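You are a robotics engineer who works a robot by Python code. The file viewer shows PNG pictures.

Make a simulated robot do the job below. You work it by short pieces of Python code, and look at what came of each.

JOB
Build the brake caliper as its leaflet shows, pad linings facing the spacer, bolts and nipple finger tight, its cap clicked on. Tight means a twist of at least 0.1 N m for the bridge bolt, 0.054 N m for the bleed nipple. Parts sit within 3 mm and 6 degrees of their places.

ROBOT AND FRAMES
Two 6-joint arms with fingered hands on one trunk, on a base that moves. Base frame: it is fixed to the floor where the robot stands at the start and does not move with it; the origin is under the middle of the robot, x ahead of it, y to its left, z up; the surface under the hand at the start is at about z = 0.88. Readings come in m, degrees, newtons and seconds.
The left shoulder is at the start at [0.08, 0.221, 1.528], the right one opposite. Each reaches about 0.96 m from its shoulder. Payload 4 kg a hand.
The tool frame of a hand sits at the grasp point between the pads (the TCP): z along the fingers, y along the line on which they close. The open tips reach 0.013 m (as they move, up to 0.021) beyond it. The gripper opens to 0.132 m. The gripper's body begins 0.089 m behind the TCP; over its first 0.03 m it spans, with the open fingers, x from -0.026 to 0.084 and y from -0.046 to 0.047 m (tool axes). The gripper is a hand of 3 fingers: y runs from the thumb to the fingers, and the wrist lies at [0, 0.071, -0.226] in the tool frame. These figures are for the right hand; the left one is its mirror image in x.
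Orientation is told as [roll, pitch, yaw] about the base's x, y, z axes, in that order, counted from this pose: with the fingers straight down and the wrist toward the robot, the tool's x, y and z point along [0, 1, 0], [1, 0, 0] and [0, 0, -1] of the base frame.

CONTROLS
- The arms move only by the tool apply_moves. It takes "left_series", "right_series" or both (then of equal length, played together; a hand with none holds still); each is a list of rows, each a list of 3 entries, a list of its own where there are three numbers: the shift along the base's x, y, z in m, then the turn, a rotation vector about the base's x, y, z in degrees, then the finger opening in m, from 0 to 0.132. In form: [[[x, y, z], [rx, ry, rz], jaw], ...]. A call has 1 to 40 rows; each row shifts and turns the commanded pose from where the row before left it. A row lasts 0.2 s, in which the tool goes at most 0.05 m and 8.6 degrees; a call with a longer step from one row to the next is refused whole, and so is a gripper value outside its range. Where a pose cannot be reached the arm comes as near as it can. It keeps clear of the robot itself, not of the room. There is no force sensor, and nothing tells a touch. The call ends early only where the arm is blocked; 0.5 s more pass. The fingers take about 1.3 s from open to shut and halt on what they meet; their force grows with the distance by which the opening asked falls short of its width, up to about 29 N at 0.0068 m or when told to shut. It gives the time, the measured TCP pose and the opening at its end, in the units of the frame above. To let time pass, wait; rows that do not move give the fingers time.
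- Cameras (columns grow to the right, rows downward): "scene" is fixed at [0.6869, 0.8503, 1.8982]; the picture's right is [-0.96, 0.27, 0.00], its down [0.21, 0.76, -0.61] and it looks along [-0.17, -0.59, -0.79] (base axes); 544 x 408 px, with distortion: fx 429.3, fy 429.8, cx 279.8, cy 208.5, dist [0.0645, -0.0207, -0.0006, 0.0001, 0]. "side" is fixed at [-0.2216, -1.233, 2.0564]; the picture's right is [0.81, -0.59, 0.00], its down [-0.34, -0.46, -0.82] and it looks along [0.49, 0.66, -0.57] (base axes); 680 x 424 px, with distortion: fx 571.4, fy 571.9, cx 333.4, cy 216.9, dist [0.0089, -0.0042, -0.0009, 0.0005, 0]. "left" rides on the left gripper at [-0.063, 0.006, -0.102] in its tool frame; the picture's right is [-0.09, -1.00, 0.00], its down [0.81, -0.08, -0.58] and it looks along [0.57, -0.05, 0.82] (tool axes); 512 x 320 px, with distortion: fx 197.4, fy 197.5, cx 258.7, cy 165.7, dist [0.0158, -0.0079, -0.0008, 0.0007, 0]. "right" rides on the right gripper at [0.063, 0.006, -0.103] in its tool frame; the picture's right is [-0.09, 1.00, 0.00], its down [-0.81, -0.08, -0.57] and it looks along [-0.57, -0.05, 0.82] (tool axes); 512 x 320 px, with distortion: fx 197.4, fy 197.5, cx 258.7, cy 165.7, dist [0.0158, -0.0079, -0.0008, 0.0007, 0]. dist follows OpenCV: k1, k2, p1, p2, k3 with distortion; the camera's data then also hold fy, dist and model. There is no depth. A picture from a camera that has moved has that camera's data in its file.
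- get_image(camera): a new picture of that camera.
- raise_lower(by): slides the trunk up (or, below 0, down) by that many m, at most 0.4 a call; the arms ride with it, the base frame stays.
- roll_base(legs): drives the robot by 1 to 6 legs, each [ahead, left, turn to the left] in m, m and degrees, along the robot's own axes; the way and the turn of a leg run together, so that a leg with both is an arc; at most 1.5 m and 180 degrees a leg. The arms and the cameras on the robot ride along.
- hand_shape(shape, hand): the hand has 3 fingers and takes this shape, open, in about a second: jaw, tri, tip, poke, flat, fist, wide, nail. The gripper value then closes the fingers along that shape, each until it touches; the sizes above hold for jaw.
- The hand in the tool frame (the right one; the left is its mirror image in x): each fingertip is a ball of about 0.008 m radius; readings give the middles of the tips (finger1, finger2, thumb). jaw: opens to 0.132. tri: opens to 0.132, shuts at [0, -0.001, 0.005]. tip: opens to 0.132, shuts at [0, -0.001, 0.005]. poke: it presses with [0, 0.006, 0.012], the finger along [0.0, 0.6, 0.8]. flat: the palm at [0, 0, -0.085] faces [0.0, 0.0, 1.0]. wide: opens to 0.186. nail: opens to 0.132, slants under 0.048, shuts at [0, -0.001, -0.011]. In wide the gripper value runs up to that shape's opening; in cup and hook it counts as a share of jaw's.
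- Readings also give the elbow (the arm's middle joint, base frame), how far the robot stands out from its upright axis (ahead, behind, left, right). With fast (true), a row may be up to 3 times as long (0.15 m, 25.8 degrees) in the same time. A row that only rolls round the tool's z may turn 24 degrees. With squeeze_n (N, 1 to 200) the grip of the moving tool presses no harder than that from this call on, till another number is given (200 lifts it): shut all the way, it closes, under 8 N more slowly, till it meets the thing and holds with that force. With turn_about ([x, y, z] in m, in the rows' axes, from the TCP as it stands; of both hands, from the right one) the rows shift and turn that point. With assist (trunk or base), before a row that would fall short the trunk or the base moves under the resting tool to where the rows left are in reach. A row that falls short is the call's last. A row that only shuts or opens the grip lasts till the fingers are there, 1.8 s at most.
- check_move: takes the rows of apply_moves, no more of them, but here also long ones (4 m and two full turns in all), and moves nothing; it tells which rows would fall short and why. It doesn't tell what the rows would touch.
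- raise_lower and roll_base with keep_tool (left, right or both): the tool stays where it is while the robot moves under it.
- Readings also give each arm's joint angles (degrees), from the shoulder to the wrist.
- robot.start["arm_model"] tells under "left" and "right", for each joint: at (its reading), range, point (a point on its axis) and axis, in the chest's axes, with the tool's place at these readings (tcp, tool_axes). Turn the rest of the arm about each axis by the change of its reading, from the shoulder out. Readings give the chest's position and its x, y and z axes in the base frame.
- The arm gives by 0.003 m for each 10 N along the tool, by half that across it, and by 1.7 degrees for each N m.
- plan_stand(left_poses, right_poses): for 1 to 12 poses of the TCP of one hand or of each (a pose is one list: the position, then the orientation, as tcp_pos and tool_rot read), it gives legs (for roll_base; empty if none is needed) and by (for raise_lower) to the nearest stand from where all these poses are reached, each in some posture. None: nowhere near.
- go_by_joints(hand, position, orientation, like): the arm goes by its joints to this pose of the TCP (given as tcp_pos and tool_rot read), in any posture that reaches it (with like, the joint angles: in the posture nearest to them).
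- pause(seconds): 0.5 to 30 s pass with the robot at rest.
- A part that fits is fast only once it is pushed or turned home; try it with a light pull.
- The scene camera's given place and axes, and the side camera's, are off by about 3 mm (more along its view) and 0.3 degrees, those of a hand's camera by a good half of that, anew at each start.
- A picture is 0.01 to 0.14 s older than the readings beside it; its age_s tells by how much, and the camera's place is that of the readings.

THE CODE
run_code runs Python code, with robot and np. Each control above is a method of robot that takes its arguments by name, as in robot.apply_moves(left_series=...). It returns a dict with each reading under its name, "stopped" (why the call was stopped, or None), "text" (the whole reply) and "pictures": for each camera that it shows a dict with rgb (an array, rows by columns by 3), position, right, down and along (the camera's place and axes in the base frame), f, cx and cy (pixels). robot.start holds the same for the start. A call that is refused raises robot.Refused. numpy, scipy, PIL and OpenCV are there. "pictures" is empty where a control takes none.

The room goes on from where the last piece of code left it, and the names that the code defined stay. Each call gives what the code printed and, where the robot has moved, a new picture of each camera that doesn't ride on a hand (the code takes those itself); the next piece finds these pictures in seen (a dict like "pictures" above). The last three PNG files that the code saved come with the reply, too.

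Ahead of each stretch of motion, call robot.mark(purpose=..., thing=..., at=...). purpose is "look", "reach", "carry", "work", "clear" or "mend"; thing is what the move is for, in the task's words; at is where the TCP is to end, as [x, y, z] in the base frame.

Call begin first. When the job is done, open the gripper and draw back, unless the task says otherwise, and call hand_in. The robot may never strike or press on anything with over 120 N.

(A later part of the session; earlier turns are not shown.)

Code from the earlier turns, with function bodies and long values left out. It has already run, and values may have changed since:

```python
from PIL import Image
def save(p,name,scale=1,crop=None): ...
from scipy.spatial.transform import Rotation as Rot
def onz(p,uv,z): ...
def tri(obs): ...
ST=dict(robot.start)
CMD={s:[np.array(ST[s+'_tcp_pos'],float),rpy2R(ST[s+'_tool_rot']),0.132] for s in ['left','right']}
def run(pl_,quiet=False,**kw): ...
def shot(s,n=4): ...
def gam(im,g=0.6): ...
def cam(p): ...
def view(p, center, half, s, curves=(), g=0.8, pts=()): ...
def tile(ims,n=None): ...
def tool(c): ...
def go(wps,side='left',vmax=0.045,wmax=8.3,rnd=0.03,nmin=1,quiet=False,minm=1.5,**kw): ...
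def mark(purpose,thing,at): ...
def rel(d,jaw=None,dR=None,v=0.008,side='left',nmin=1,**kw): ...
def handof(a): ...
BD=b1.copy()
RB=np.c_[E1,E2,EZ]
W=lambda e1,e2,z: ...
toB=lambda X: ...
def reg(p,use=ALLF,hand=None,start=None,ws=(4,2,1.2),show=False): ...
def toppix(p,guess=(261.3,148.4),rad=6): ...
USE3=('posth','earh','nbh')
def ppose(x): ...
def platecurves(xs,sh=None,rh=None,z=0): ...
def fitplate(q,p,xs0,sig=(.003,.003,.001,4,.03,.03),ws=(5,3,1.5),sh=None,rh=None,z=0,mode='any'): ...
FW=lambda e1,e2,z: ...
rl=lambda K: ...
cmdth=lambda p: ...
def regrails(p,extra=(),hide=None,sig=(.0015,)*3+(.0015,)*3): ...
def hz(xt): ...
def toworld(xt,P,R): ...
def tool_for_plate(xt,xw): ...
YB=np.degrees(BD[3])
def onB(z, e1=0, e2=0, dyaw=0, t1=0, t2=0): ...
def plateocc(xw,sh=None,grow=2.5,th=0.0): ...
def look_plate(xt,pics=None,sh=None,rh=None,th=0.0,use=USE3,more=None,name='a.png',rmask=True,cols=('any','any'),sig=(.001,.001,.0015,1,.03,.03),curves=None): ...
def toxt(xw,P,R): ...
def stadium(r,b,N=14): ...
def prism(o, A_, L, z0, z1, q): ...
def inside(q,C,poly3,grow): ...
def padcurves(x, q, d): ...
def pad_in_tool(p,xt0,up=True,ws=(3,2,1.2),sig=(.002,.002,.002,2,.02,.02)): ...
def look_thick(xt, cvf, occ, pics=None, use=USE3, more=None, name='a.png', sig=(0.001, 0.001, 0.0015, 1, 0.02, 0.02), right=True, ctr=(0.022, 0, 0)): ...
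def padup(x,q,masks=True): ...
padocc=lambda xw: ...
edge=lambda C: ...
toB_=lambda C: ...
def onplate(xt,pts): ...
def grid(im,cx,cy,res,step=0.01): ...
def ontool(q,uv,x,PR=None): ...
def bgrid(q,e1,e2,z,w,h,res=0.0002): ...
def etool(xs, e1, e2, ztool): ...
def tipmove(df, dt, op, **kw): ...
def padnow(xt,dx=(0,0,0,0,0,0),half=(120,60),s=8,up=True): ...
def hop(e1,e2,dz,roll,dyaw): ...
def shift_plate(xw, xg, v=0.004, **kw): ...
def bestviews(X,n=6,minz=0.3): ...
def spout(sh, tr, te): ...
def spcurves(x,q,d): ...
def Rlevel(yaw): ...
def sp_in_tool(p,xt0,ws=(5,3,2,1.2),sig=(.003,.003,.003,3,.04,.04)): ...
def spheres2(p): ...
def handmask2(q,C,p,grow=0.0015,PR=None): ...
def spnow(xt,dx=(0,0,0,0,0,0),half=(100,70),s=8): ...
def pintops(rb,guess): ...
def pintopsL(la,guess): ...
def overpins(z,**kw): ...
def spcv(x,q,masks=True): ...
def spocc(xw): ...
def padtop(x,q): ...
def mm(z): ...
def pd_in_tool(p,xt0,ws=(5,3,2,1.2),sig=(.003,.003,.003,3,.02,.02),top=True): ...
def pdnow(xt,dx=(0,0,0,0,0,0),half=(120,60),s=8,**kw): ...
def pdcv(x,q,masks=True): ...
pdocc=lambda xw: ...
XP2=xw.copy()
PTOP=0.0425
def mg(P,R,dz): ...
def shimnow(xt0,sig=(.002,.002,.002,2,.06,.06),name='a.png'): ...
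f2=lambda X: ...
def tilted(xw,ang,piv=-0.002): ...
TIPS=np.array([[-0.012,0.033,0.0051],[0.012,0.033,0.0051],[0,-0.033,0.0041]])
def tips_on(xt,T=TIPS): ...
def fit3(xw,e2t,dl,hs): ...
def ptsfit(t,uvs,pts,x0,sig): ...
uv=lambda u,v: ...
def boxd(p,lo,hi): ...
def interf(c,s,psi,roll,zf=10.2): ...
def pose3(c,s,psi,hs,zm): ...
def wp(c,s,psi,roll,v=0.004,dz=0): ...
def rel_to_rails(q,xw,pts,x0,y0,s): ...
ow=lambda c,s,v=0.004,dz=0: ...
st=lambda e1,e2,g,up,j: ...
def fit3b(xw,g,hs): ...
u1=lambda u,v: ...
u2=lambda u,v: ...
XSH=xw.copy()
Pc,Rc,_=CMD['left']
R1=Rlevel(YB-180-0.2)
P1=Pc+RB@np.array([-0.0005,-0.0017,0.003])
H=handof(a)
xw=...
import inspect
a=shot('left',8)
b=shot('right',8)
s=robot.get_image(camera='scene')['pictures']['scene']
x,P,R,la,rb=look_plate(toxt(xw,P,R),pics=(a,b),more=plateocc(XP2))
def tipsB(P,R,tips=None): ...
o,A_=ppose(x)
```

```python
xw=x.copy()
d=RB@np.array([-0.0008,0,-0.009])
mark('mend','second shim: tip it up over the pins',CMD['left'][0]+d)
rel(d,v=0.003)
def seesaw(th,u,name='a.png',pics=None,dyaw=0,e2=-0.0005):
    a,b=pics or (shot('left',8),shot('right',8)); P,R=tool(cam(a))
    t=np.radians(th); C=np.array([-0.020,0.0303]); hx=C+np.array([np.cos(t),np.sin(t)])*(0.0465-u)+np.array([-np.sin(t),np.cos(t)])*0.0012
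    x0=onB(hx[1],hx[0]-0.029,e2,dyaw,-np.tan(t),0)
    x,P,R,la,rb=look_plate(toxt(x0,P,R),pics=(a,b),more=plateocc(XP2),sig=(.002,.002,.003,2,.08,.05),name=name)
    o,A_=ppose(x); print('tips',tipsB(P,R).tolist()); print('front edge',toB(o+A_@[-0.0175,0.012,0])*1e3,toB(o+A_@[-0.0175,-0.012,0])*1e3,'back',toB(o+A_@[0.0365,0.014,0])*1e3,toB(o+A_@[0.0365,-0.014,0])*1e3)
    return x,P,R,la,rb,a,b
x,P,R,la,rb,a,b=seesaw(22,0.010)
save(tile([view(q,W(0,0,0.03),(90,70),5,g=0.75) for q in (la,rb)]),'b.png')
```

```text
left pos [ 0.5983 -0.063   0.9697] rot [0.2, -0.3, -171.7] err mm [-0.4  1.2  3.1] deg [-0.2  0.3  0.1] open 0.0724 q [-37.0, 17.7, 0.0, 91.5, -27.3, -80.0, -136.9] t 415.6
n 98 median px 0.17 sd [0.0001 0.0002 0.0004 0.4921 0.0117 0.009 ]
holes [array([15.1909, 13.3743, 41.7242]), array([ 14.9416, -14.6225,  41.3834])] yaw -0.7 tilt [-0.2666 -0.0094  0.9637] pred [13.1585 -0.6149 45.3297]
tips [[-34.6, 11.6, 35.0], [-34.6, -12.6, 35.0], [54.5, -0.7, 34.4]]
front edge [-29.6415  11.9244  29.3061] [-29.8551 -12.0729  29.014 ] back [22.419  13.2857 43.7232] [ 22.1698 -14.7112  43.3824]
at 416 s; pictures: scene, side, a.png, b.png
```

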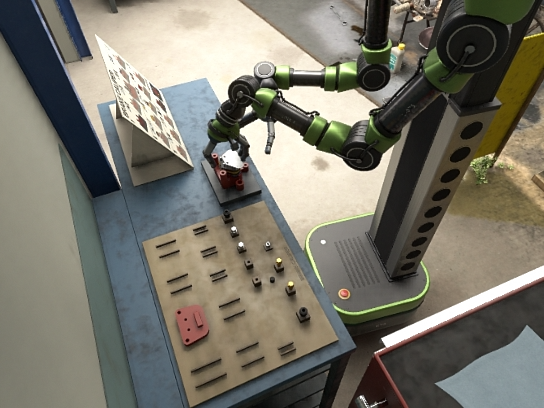

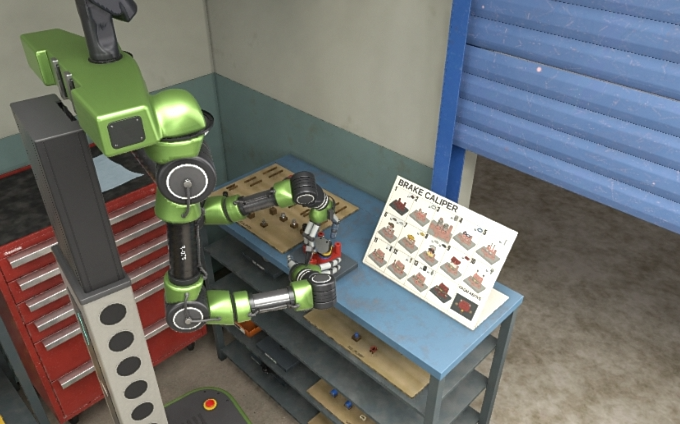

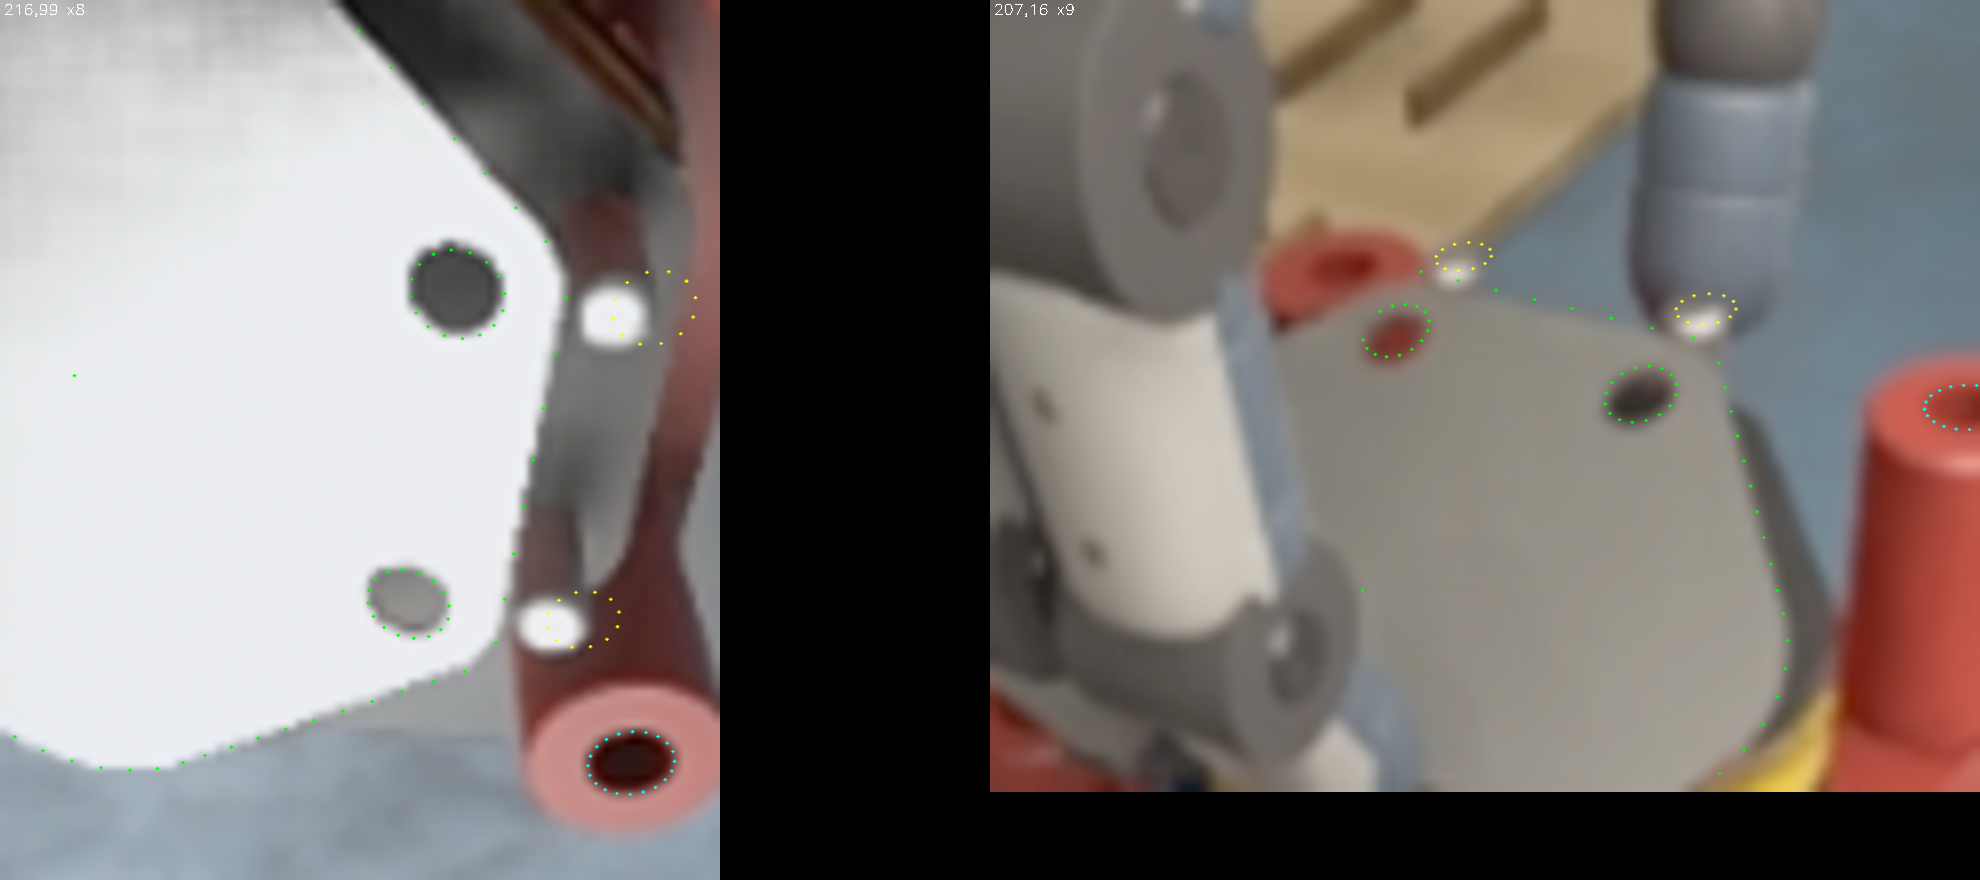

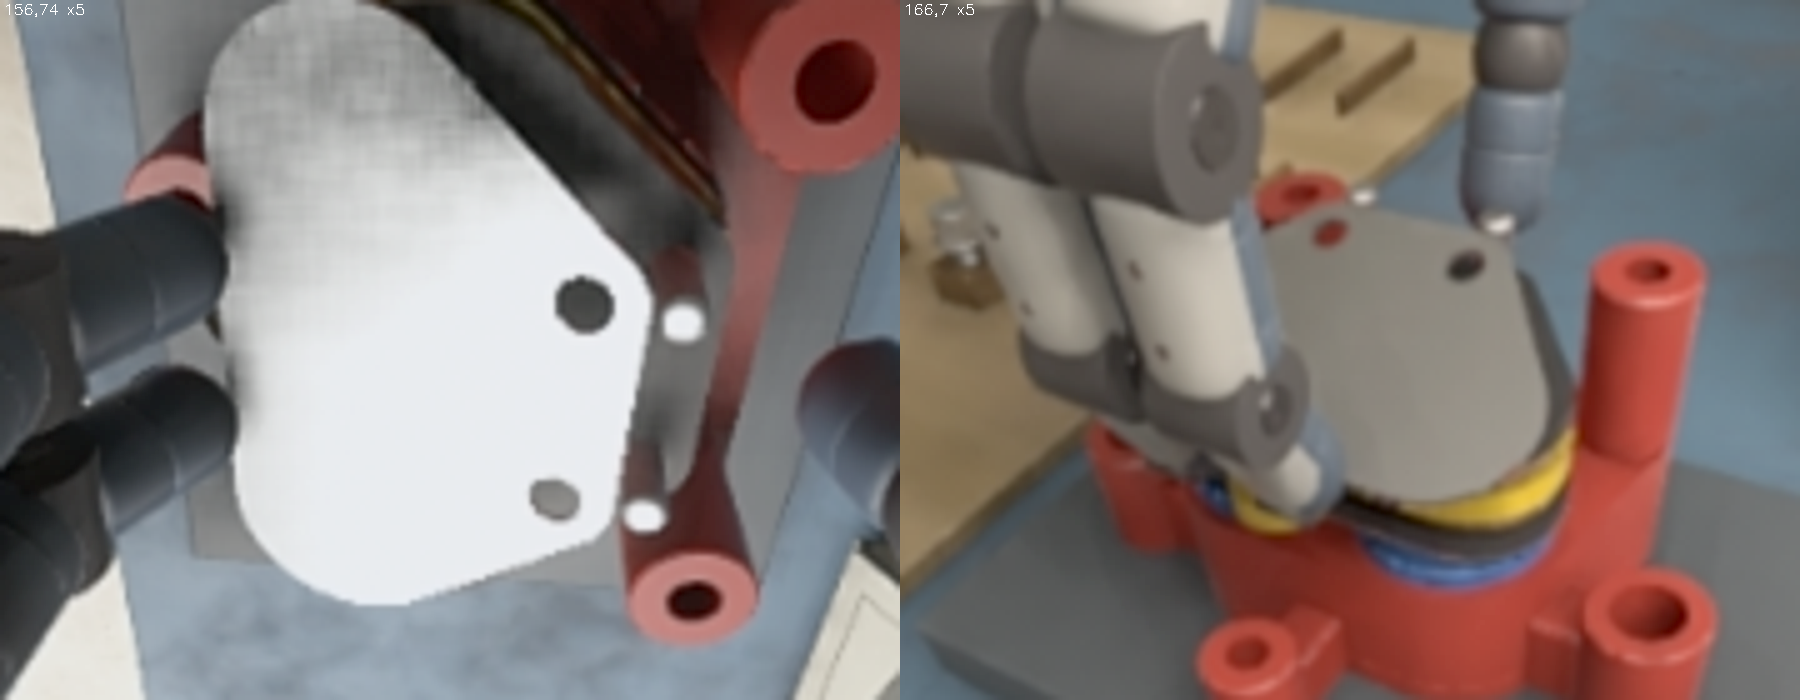

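```python
xw=x.copy()
d=RB@np.array([0.0045,0.0003,0.0002])
rel(d,v=0.0025)
x,P,R,la,rb,a,b=seesaw(22,0.006)
save(tile([view(q,W(0,0,0.03),(90,70),5,g=0.75) for q in (la,rb)]),'b.png')
```

```text
left pos [ 0.6024 -0.0625  0.969 ] rot [0.3, -0.4, -171.7] err mm [-0.7  0.8  2.2] deg [-0.4  0.4  0.1] open 0.0732 q [-36.6, 18.2, 0.0, 90.8, -27.1, -79.6, -137.2] t 416.3
n 146 median px 0.14 sd [0.0001 0.0001 0.0002 0.293  0.0081 0.0054]
holes [array([14.8728, 14.6119, 49.2214]), array([ 15.1633, -13.3866,  49.2802])] yaw 0.66 tilt [-0.4556 -0.0029  0.8902] pred [15.1697  0.1624 45.8063]
tips [[-31.1, 11.4, 33.0], [-30.0, -12.1, 34.8], [59.1, -0.1, 34.0]]
front edge [-26.4979  12.1381  28.0414] [-26.2489 -11.8606  28.0918] back [21.5489 14.6883 52.6383] [ 21.8394 -13.3101  52.697 ]
at 416 s; pictures: scene, side, a.png, b.png
```

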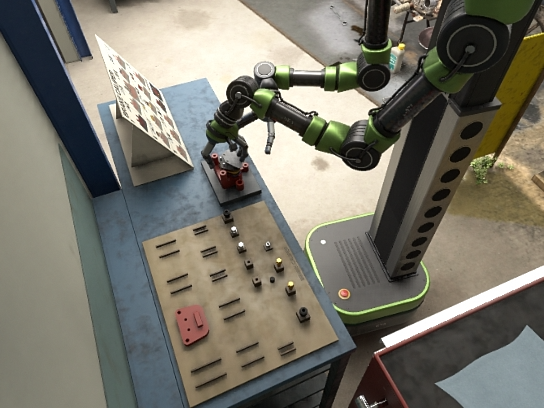

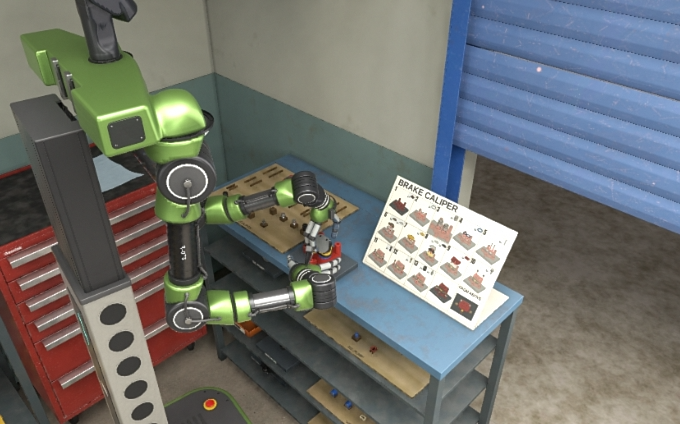

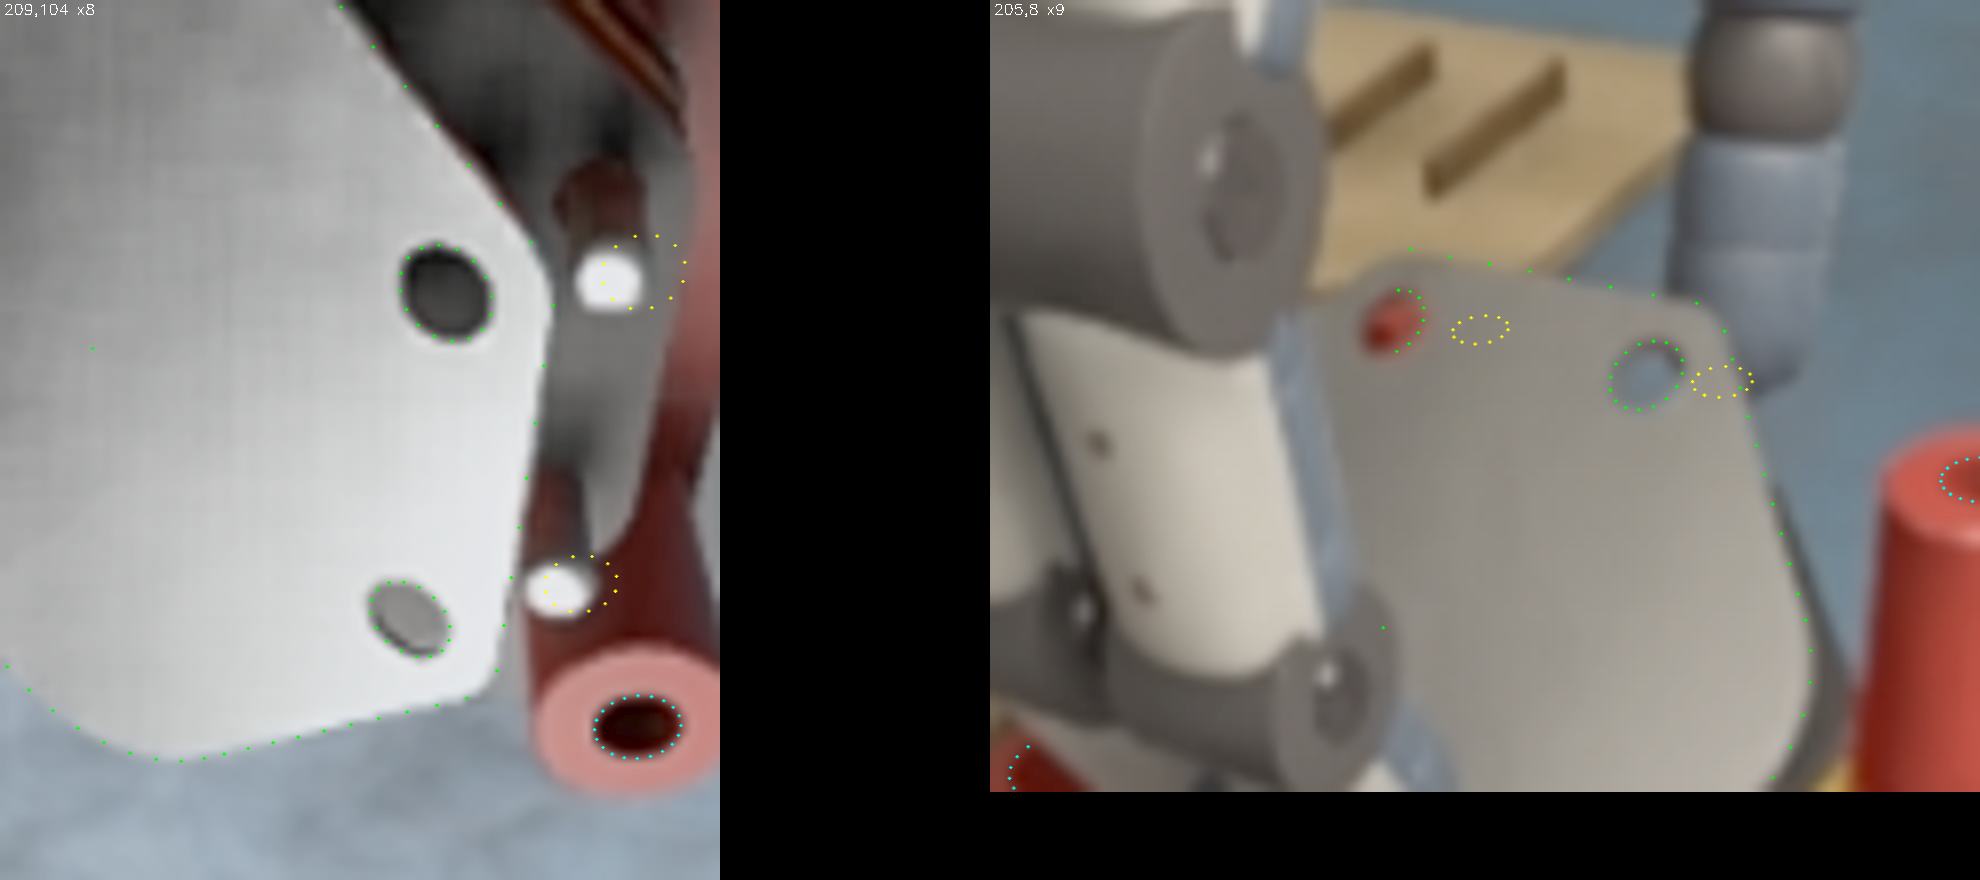

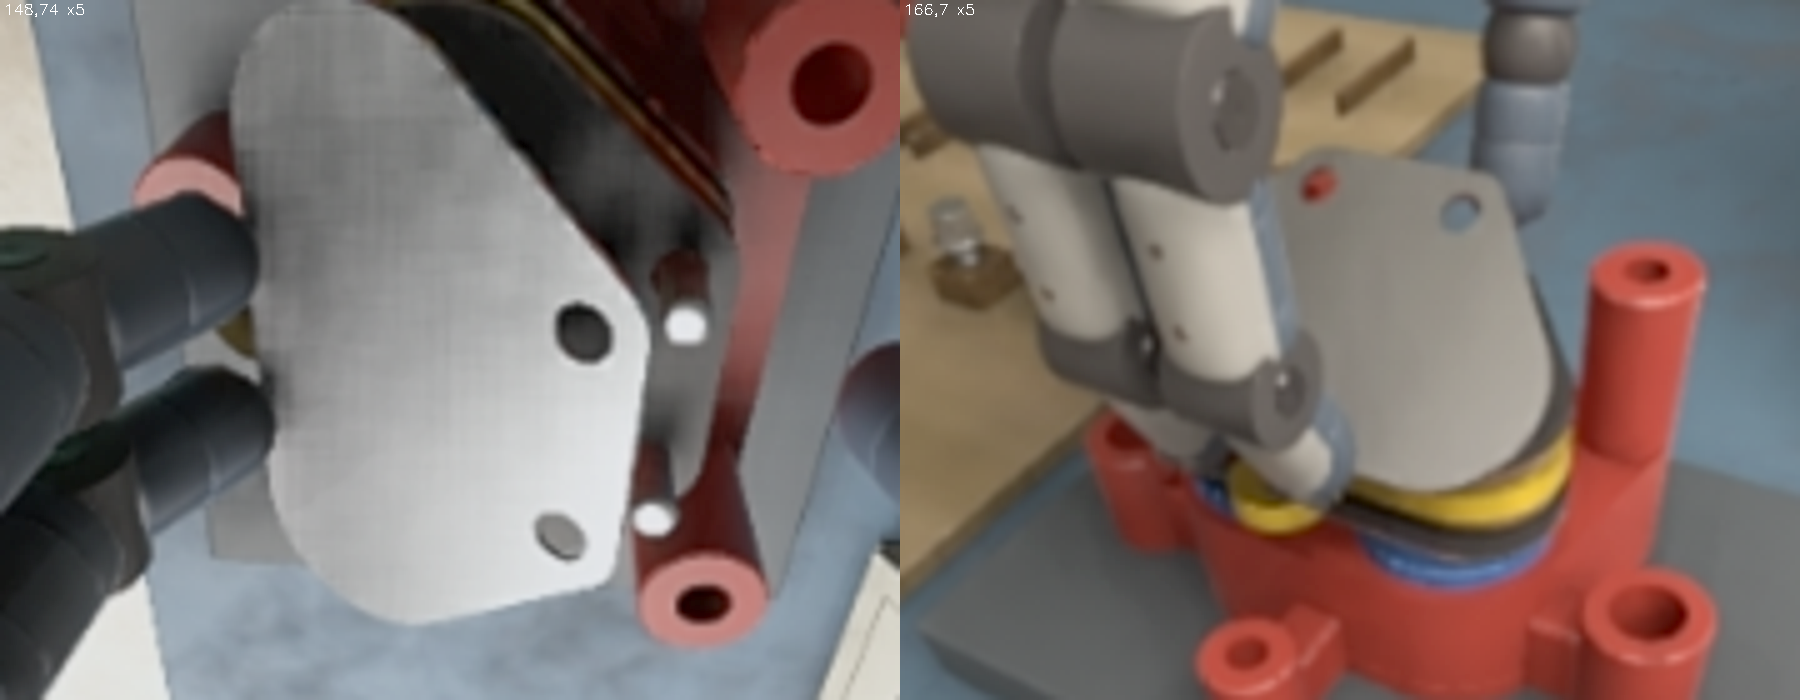

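```python
xw=x.copy()
d=RB@np.array([0.0038,-0.0012,0.0026])
rel(d,v=0.0025)
x,P,R,la,rb,a,b=seesaw(19,0.004)
save(tile([view(q,W(0,0,0.03),(90,70),5,g=0.75) for q in (la,rb)]),'b.png')
```

```text
left pos [ 0.6079 -0.0628  0.9715] rot [0.3, -0.4, -171.7] err mm [0.8 1.1 2.1] deg [-0.4  0.4  0.1] open 0.0717 q [-36.3, 18.9, 0.0, 90.1, -27.0, -79.5, -137.4] t 417.3
n 61 median px 0.17 sd [0.0002 0.0002 0.0004 0.5598 0.0173 0.0107]
holes [array([21.5646, 13.7227, 43.5805]), array([ 22.4668, -14.2624,  43.7218])] yaw 1.94 tilt [-0.2949 -0.0047  0.9555] pred [19.5226 -0.1587 44.2701]
tips [[-24.7, 10.2, 35.9], [-25.3, -13.2, 36.5], [63.8, -1.1, 35.9]]
front edge [-22.7776  10.2228  29.8775] [-22.0042 -13.7644  29.9987] back [28.727  13.9648 45.7923] [ 29.6292 -14.0203  45.9336]
at 417 s; pictures: scene, side, a.png, b.png
```

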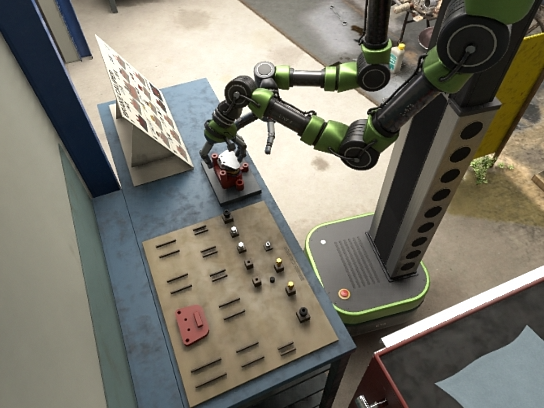

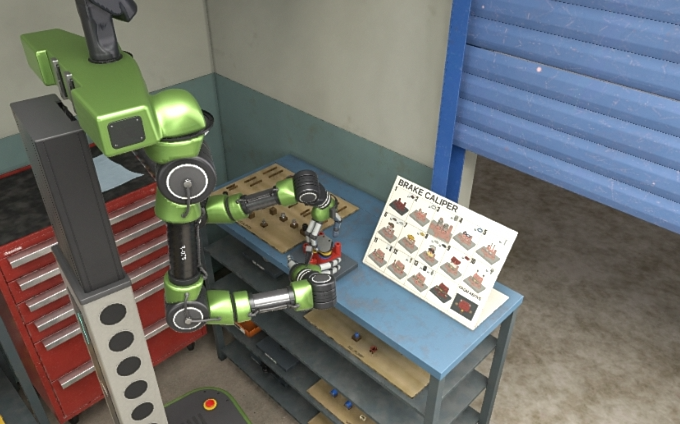

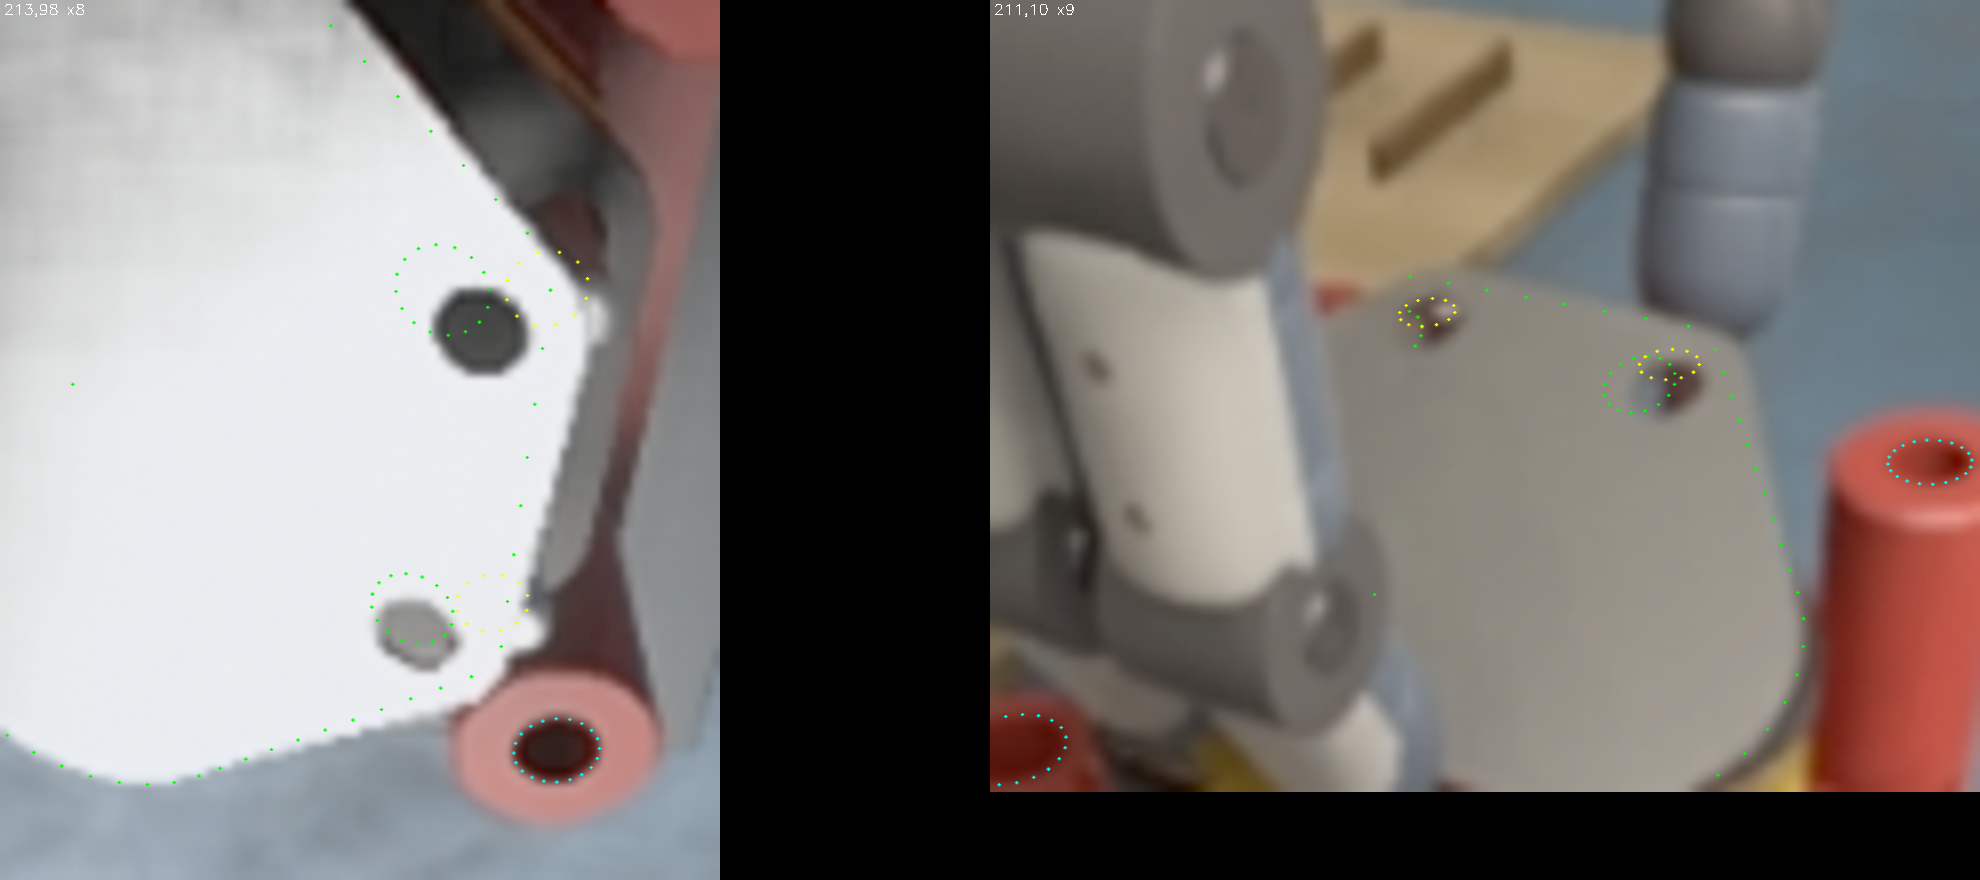

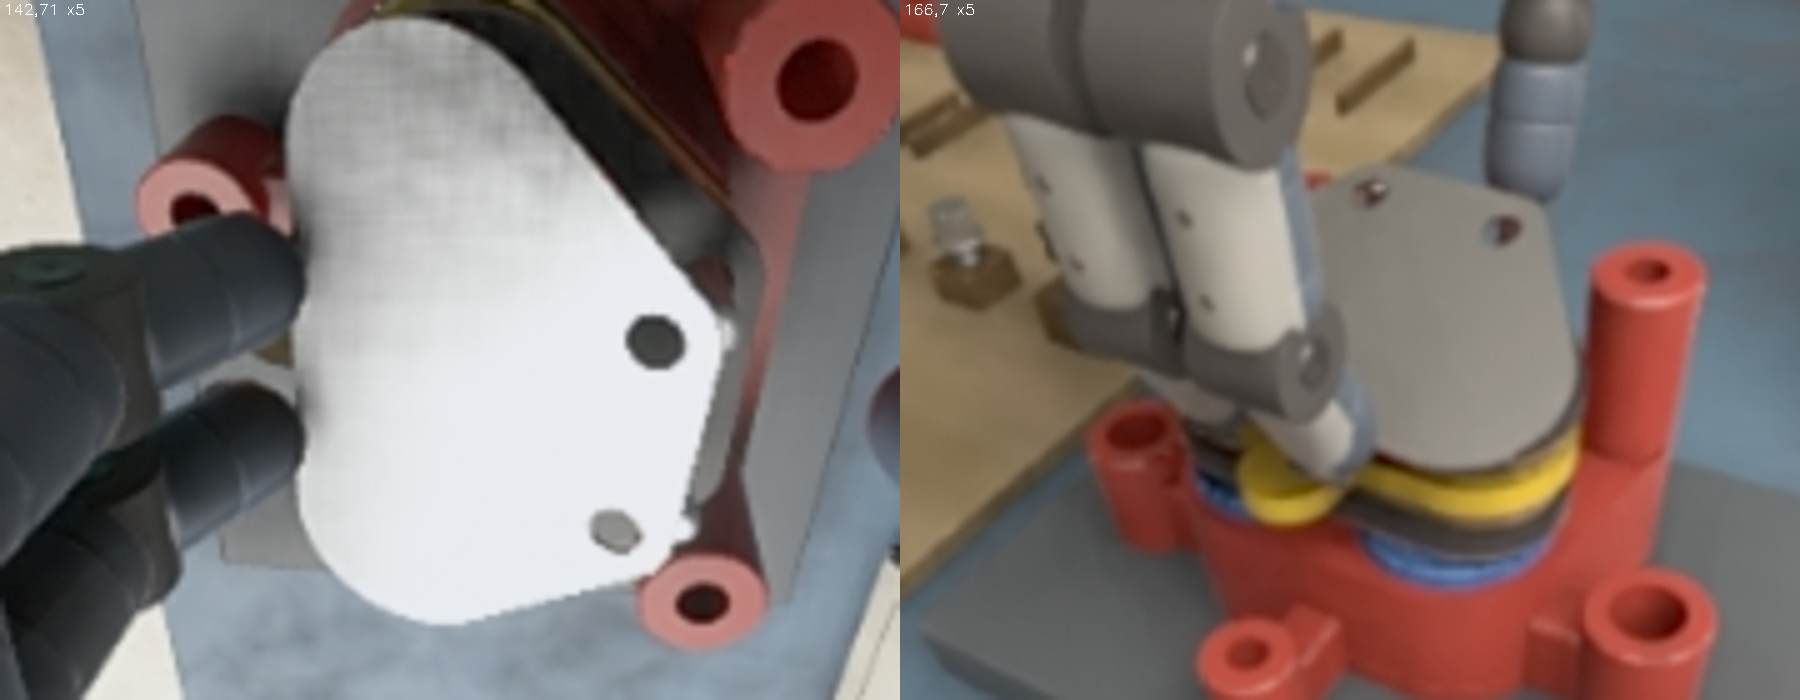

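```python
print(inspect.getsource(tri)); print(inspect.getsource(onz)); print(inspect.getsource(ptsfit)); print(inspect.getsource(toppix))
px=lambda o,s,u,v: np.array([o[0]+(u+.5)/s-.5,o[1]+(v+.5)/s-.5])
h1=tri([la,rb],[px((213,98),8,481,331),px((211,10),9,442,322)]); h2=tri([la,rb],[px((213,98),8,417,634),px((211,10),9,677,390)])
print(h1,h2)
```

```text
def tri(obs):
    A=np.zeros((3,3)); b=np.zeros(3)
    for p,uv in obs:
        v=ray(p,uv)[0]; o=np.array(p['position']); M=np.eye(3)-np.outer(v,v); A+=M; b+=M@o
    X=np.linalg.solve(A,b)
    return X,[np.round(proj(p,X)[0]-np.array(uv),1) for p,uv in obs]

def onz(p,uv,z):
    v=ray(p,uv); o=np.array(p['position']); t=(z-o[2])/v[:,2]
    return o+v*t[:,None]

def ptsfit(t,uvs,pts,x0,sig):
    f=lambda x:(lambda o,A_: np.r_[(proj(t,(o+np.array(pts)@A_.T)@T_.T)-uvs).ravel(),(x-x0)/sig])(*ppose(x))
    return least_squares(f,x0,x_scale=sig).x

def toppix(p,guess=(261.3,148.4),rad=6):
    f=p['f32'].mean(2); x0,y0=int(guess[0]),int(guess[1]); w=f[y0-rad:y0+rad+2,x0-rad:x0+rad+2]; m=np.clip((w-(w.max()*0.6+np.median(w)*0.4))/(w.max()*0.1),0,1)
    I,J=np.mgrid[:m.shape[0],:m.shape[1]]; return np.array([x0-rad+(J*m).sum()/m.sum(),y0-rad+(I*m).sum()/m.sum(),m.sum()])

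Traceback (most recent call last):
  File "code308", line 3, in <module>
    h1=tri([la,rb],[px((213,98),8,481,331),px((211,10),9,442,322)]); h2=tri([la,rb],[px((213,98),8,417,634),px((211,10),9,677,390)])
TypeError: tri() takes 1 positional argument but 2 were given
at 417 s; pictures: none, as the robot has not moved
```

```python
h1=tri([(la,px((213,98),8,481,331)),(rb,px((211,10),9,442,322))]); h2=tri([(la,px((213,98),8,417,634)),(rb,px((211,10),9,677,390))])
print(toB(h1[0])*1e3,h1[1],toB(h2[0])*1e3,h2[1])
def refit(hm,dyaw,th,pics,name='a.png',sig=(.001,.001,.002,2,.06,.03)):
    a,b=pics; P,R=tool(cam(a)); x0=onB(hm[2],hm[0]-0.029,hm[1],dyaw,-np.tan(np.radians(th)),0)
    P1,R1=tool(reg(a,USE3,hand=dict(handof(a),extra=plateocc(x0))))
    x,P,R,la,rb=look_plate(toxt(x0,P1,R1),pics=(a,b),more=plateocc(XP2),sig=sig,name=name)
    o,A_=ppose(x); print('tips',tipsB(P,R).tolist()); print('front edge',toB(o+A_@[-0.0175,0.012,0])*1e3,toB(o+A_@[-0.0175,-0.012,0])*1e3,'back',toB(o+A_@[0.0365,0.014,0])*1e3,toB(o+A_@[0.0365,-0.014,0])*1e3)
    return x,P,R,la,rb
hm_=toB((h1[0]+h2[0])/2); dv=toB(h1[0])-toB(h2[0])
x,P,R,la,rb=refit(hm_,np.degrees(np.arctan2(-dv[0],dv[1])),20,(a,b))
for u,v in((572,318),(515,632)): print('pin top guess',toB(onz(la,px((213,98),8,u,v),BD[2]+PTOP)[0])*1e3)
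save(tile([view(la,W(0.03,0,0.04),(26,40),12,g=1.6),view(rb,W(0.0,0,0.025),(60,50),9,g=0.75)]),'b.png')
```

```text
[24.8224 10.7846 43.8112] [array([0.2, 0.3]), array([-0.2,  0.1])] [ 23.1781 -16.9692  43.3924] [array([-0.1, -0.1]), array([ 0.1, -0.1])]
n 155 median px 0.15 sd [0.0001 0.0001 0.0002 0.2692 0.009  0.0058]
holes [array([24.6412, 11.0221, 44.0053]), array([ 23.1394, -16.9344,  43.5768])] yaw -3.35 tilt [-0.2949  0.0012  0.9555] pred [24.0002 -3.0923 43.6018]
tips [[-24.7, 10.2, 35.9], [-25.3, -13.2, 36.5], [63.8, -1.1, 35.9]]
front edge [-19.8276  11.6182  30.2788] [-21.1148 -12.3445  29.9115] back [31.7963 10.6038 46.2143] [ 30.2945 -17.3526  45.7858]
pin top guess [31.167  11.9042 42.5   ]
pin top guess [ 31.2888 -16.7832  42.5   ]
at 417 s; pictures: a.png
```

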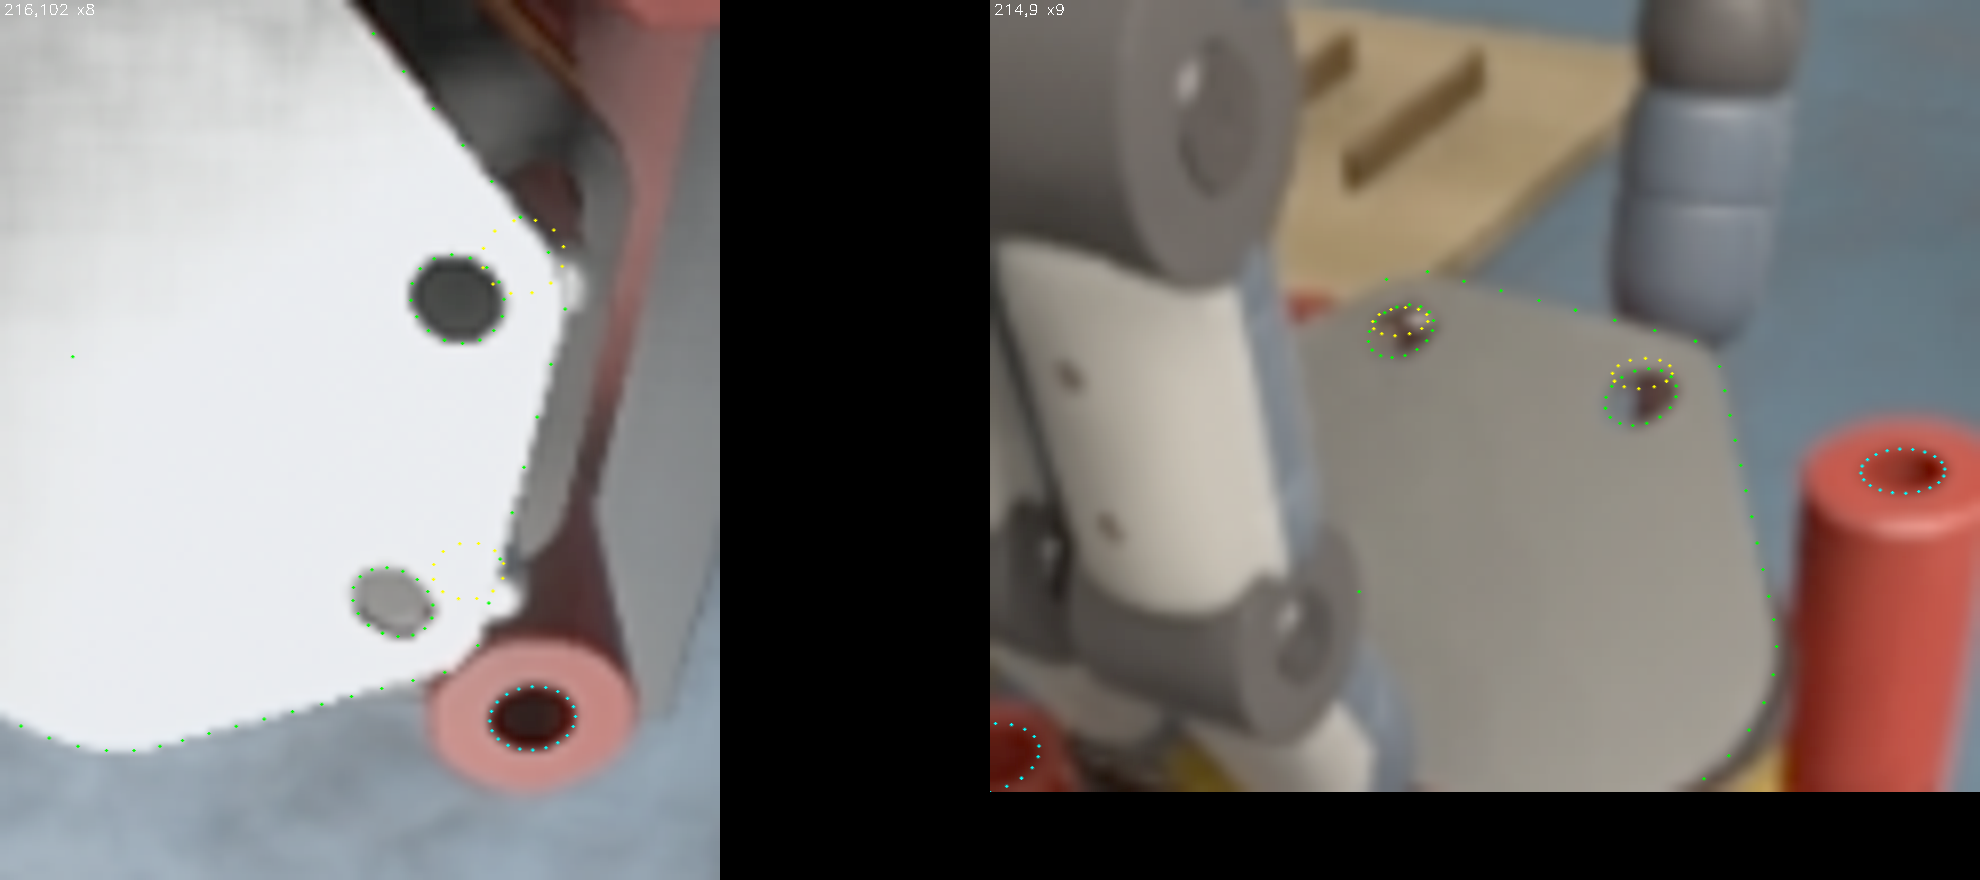

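```python
xw=x.copy()
def pushK(d,dyaw=0,v=0.0025):
    P,R,j=CMD['left']; K=P+R@np.array([0,j/2+0.008,0.005]); dR=Rot.from_rotvec([0,0,dyaw],degrees=True).as_matrix()
    return go([(K+dR@(P-K)+RB@np.array(d),dR@R,j,v)],minm=-1)
pushK([0.004,-0.0003,0.0010],2.5)
a,b=shot('left',8),shot('right',8)
x,P,R,la,rb=refit(np.array([0.028,-0.0012,0.0435]),-1,16,(a,b),sig=(.002,.002,.002,2,.06,.03))
save(tile([view(la,W(0.03,0,0.04),(26,40),10,g=1.6),view(rb,W(0.0,0,0.025),(60,50),8,g=0.75)]),'c.png')
```

```text
left pos [ 0.6105 -0.0598  0.9727] rot [0.1, -0.4, -169.5] err mm [-0.2  1.9  2.3] deg [-0.2  0.4 -0.2] open 0.0721 q [-36.0, 19.3, 0.0, 89.6, -27.9, -80.3, -135.7] t 418.2
n 139 median px 0.15 sd [0.0001 0.0001 0.0002 0.2916 0.0093 0.0064]
holes [array([27.1235, 12.8917, 44.3548]), array([ 26.448 , -15.0995,  44.1635])] yaw -1.5 tilt [-0.2873  0.0004  0.9578] pred [28.  -1.2 43.5]
tips [[-22.2, 10.4, 36.7], [-21.3, -12.9, 37.5], [67.2, 2.7, 36.7]]
front edge [-17.4495  12.0582  30.9832] [-18.0285 -11.9343  30.8192] back [34.3049 12.7037 46.5094] [ 33.6294 -15.2875  46.318 ]
at 418 s; pictures: scene, side, a.png, c.png
```

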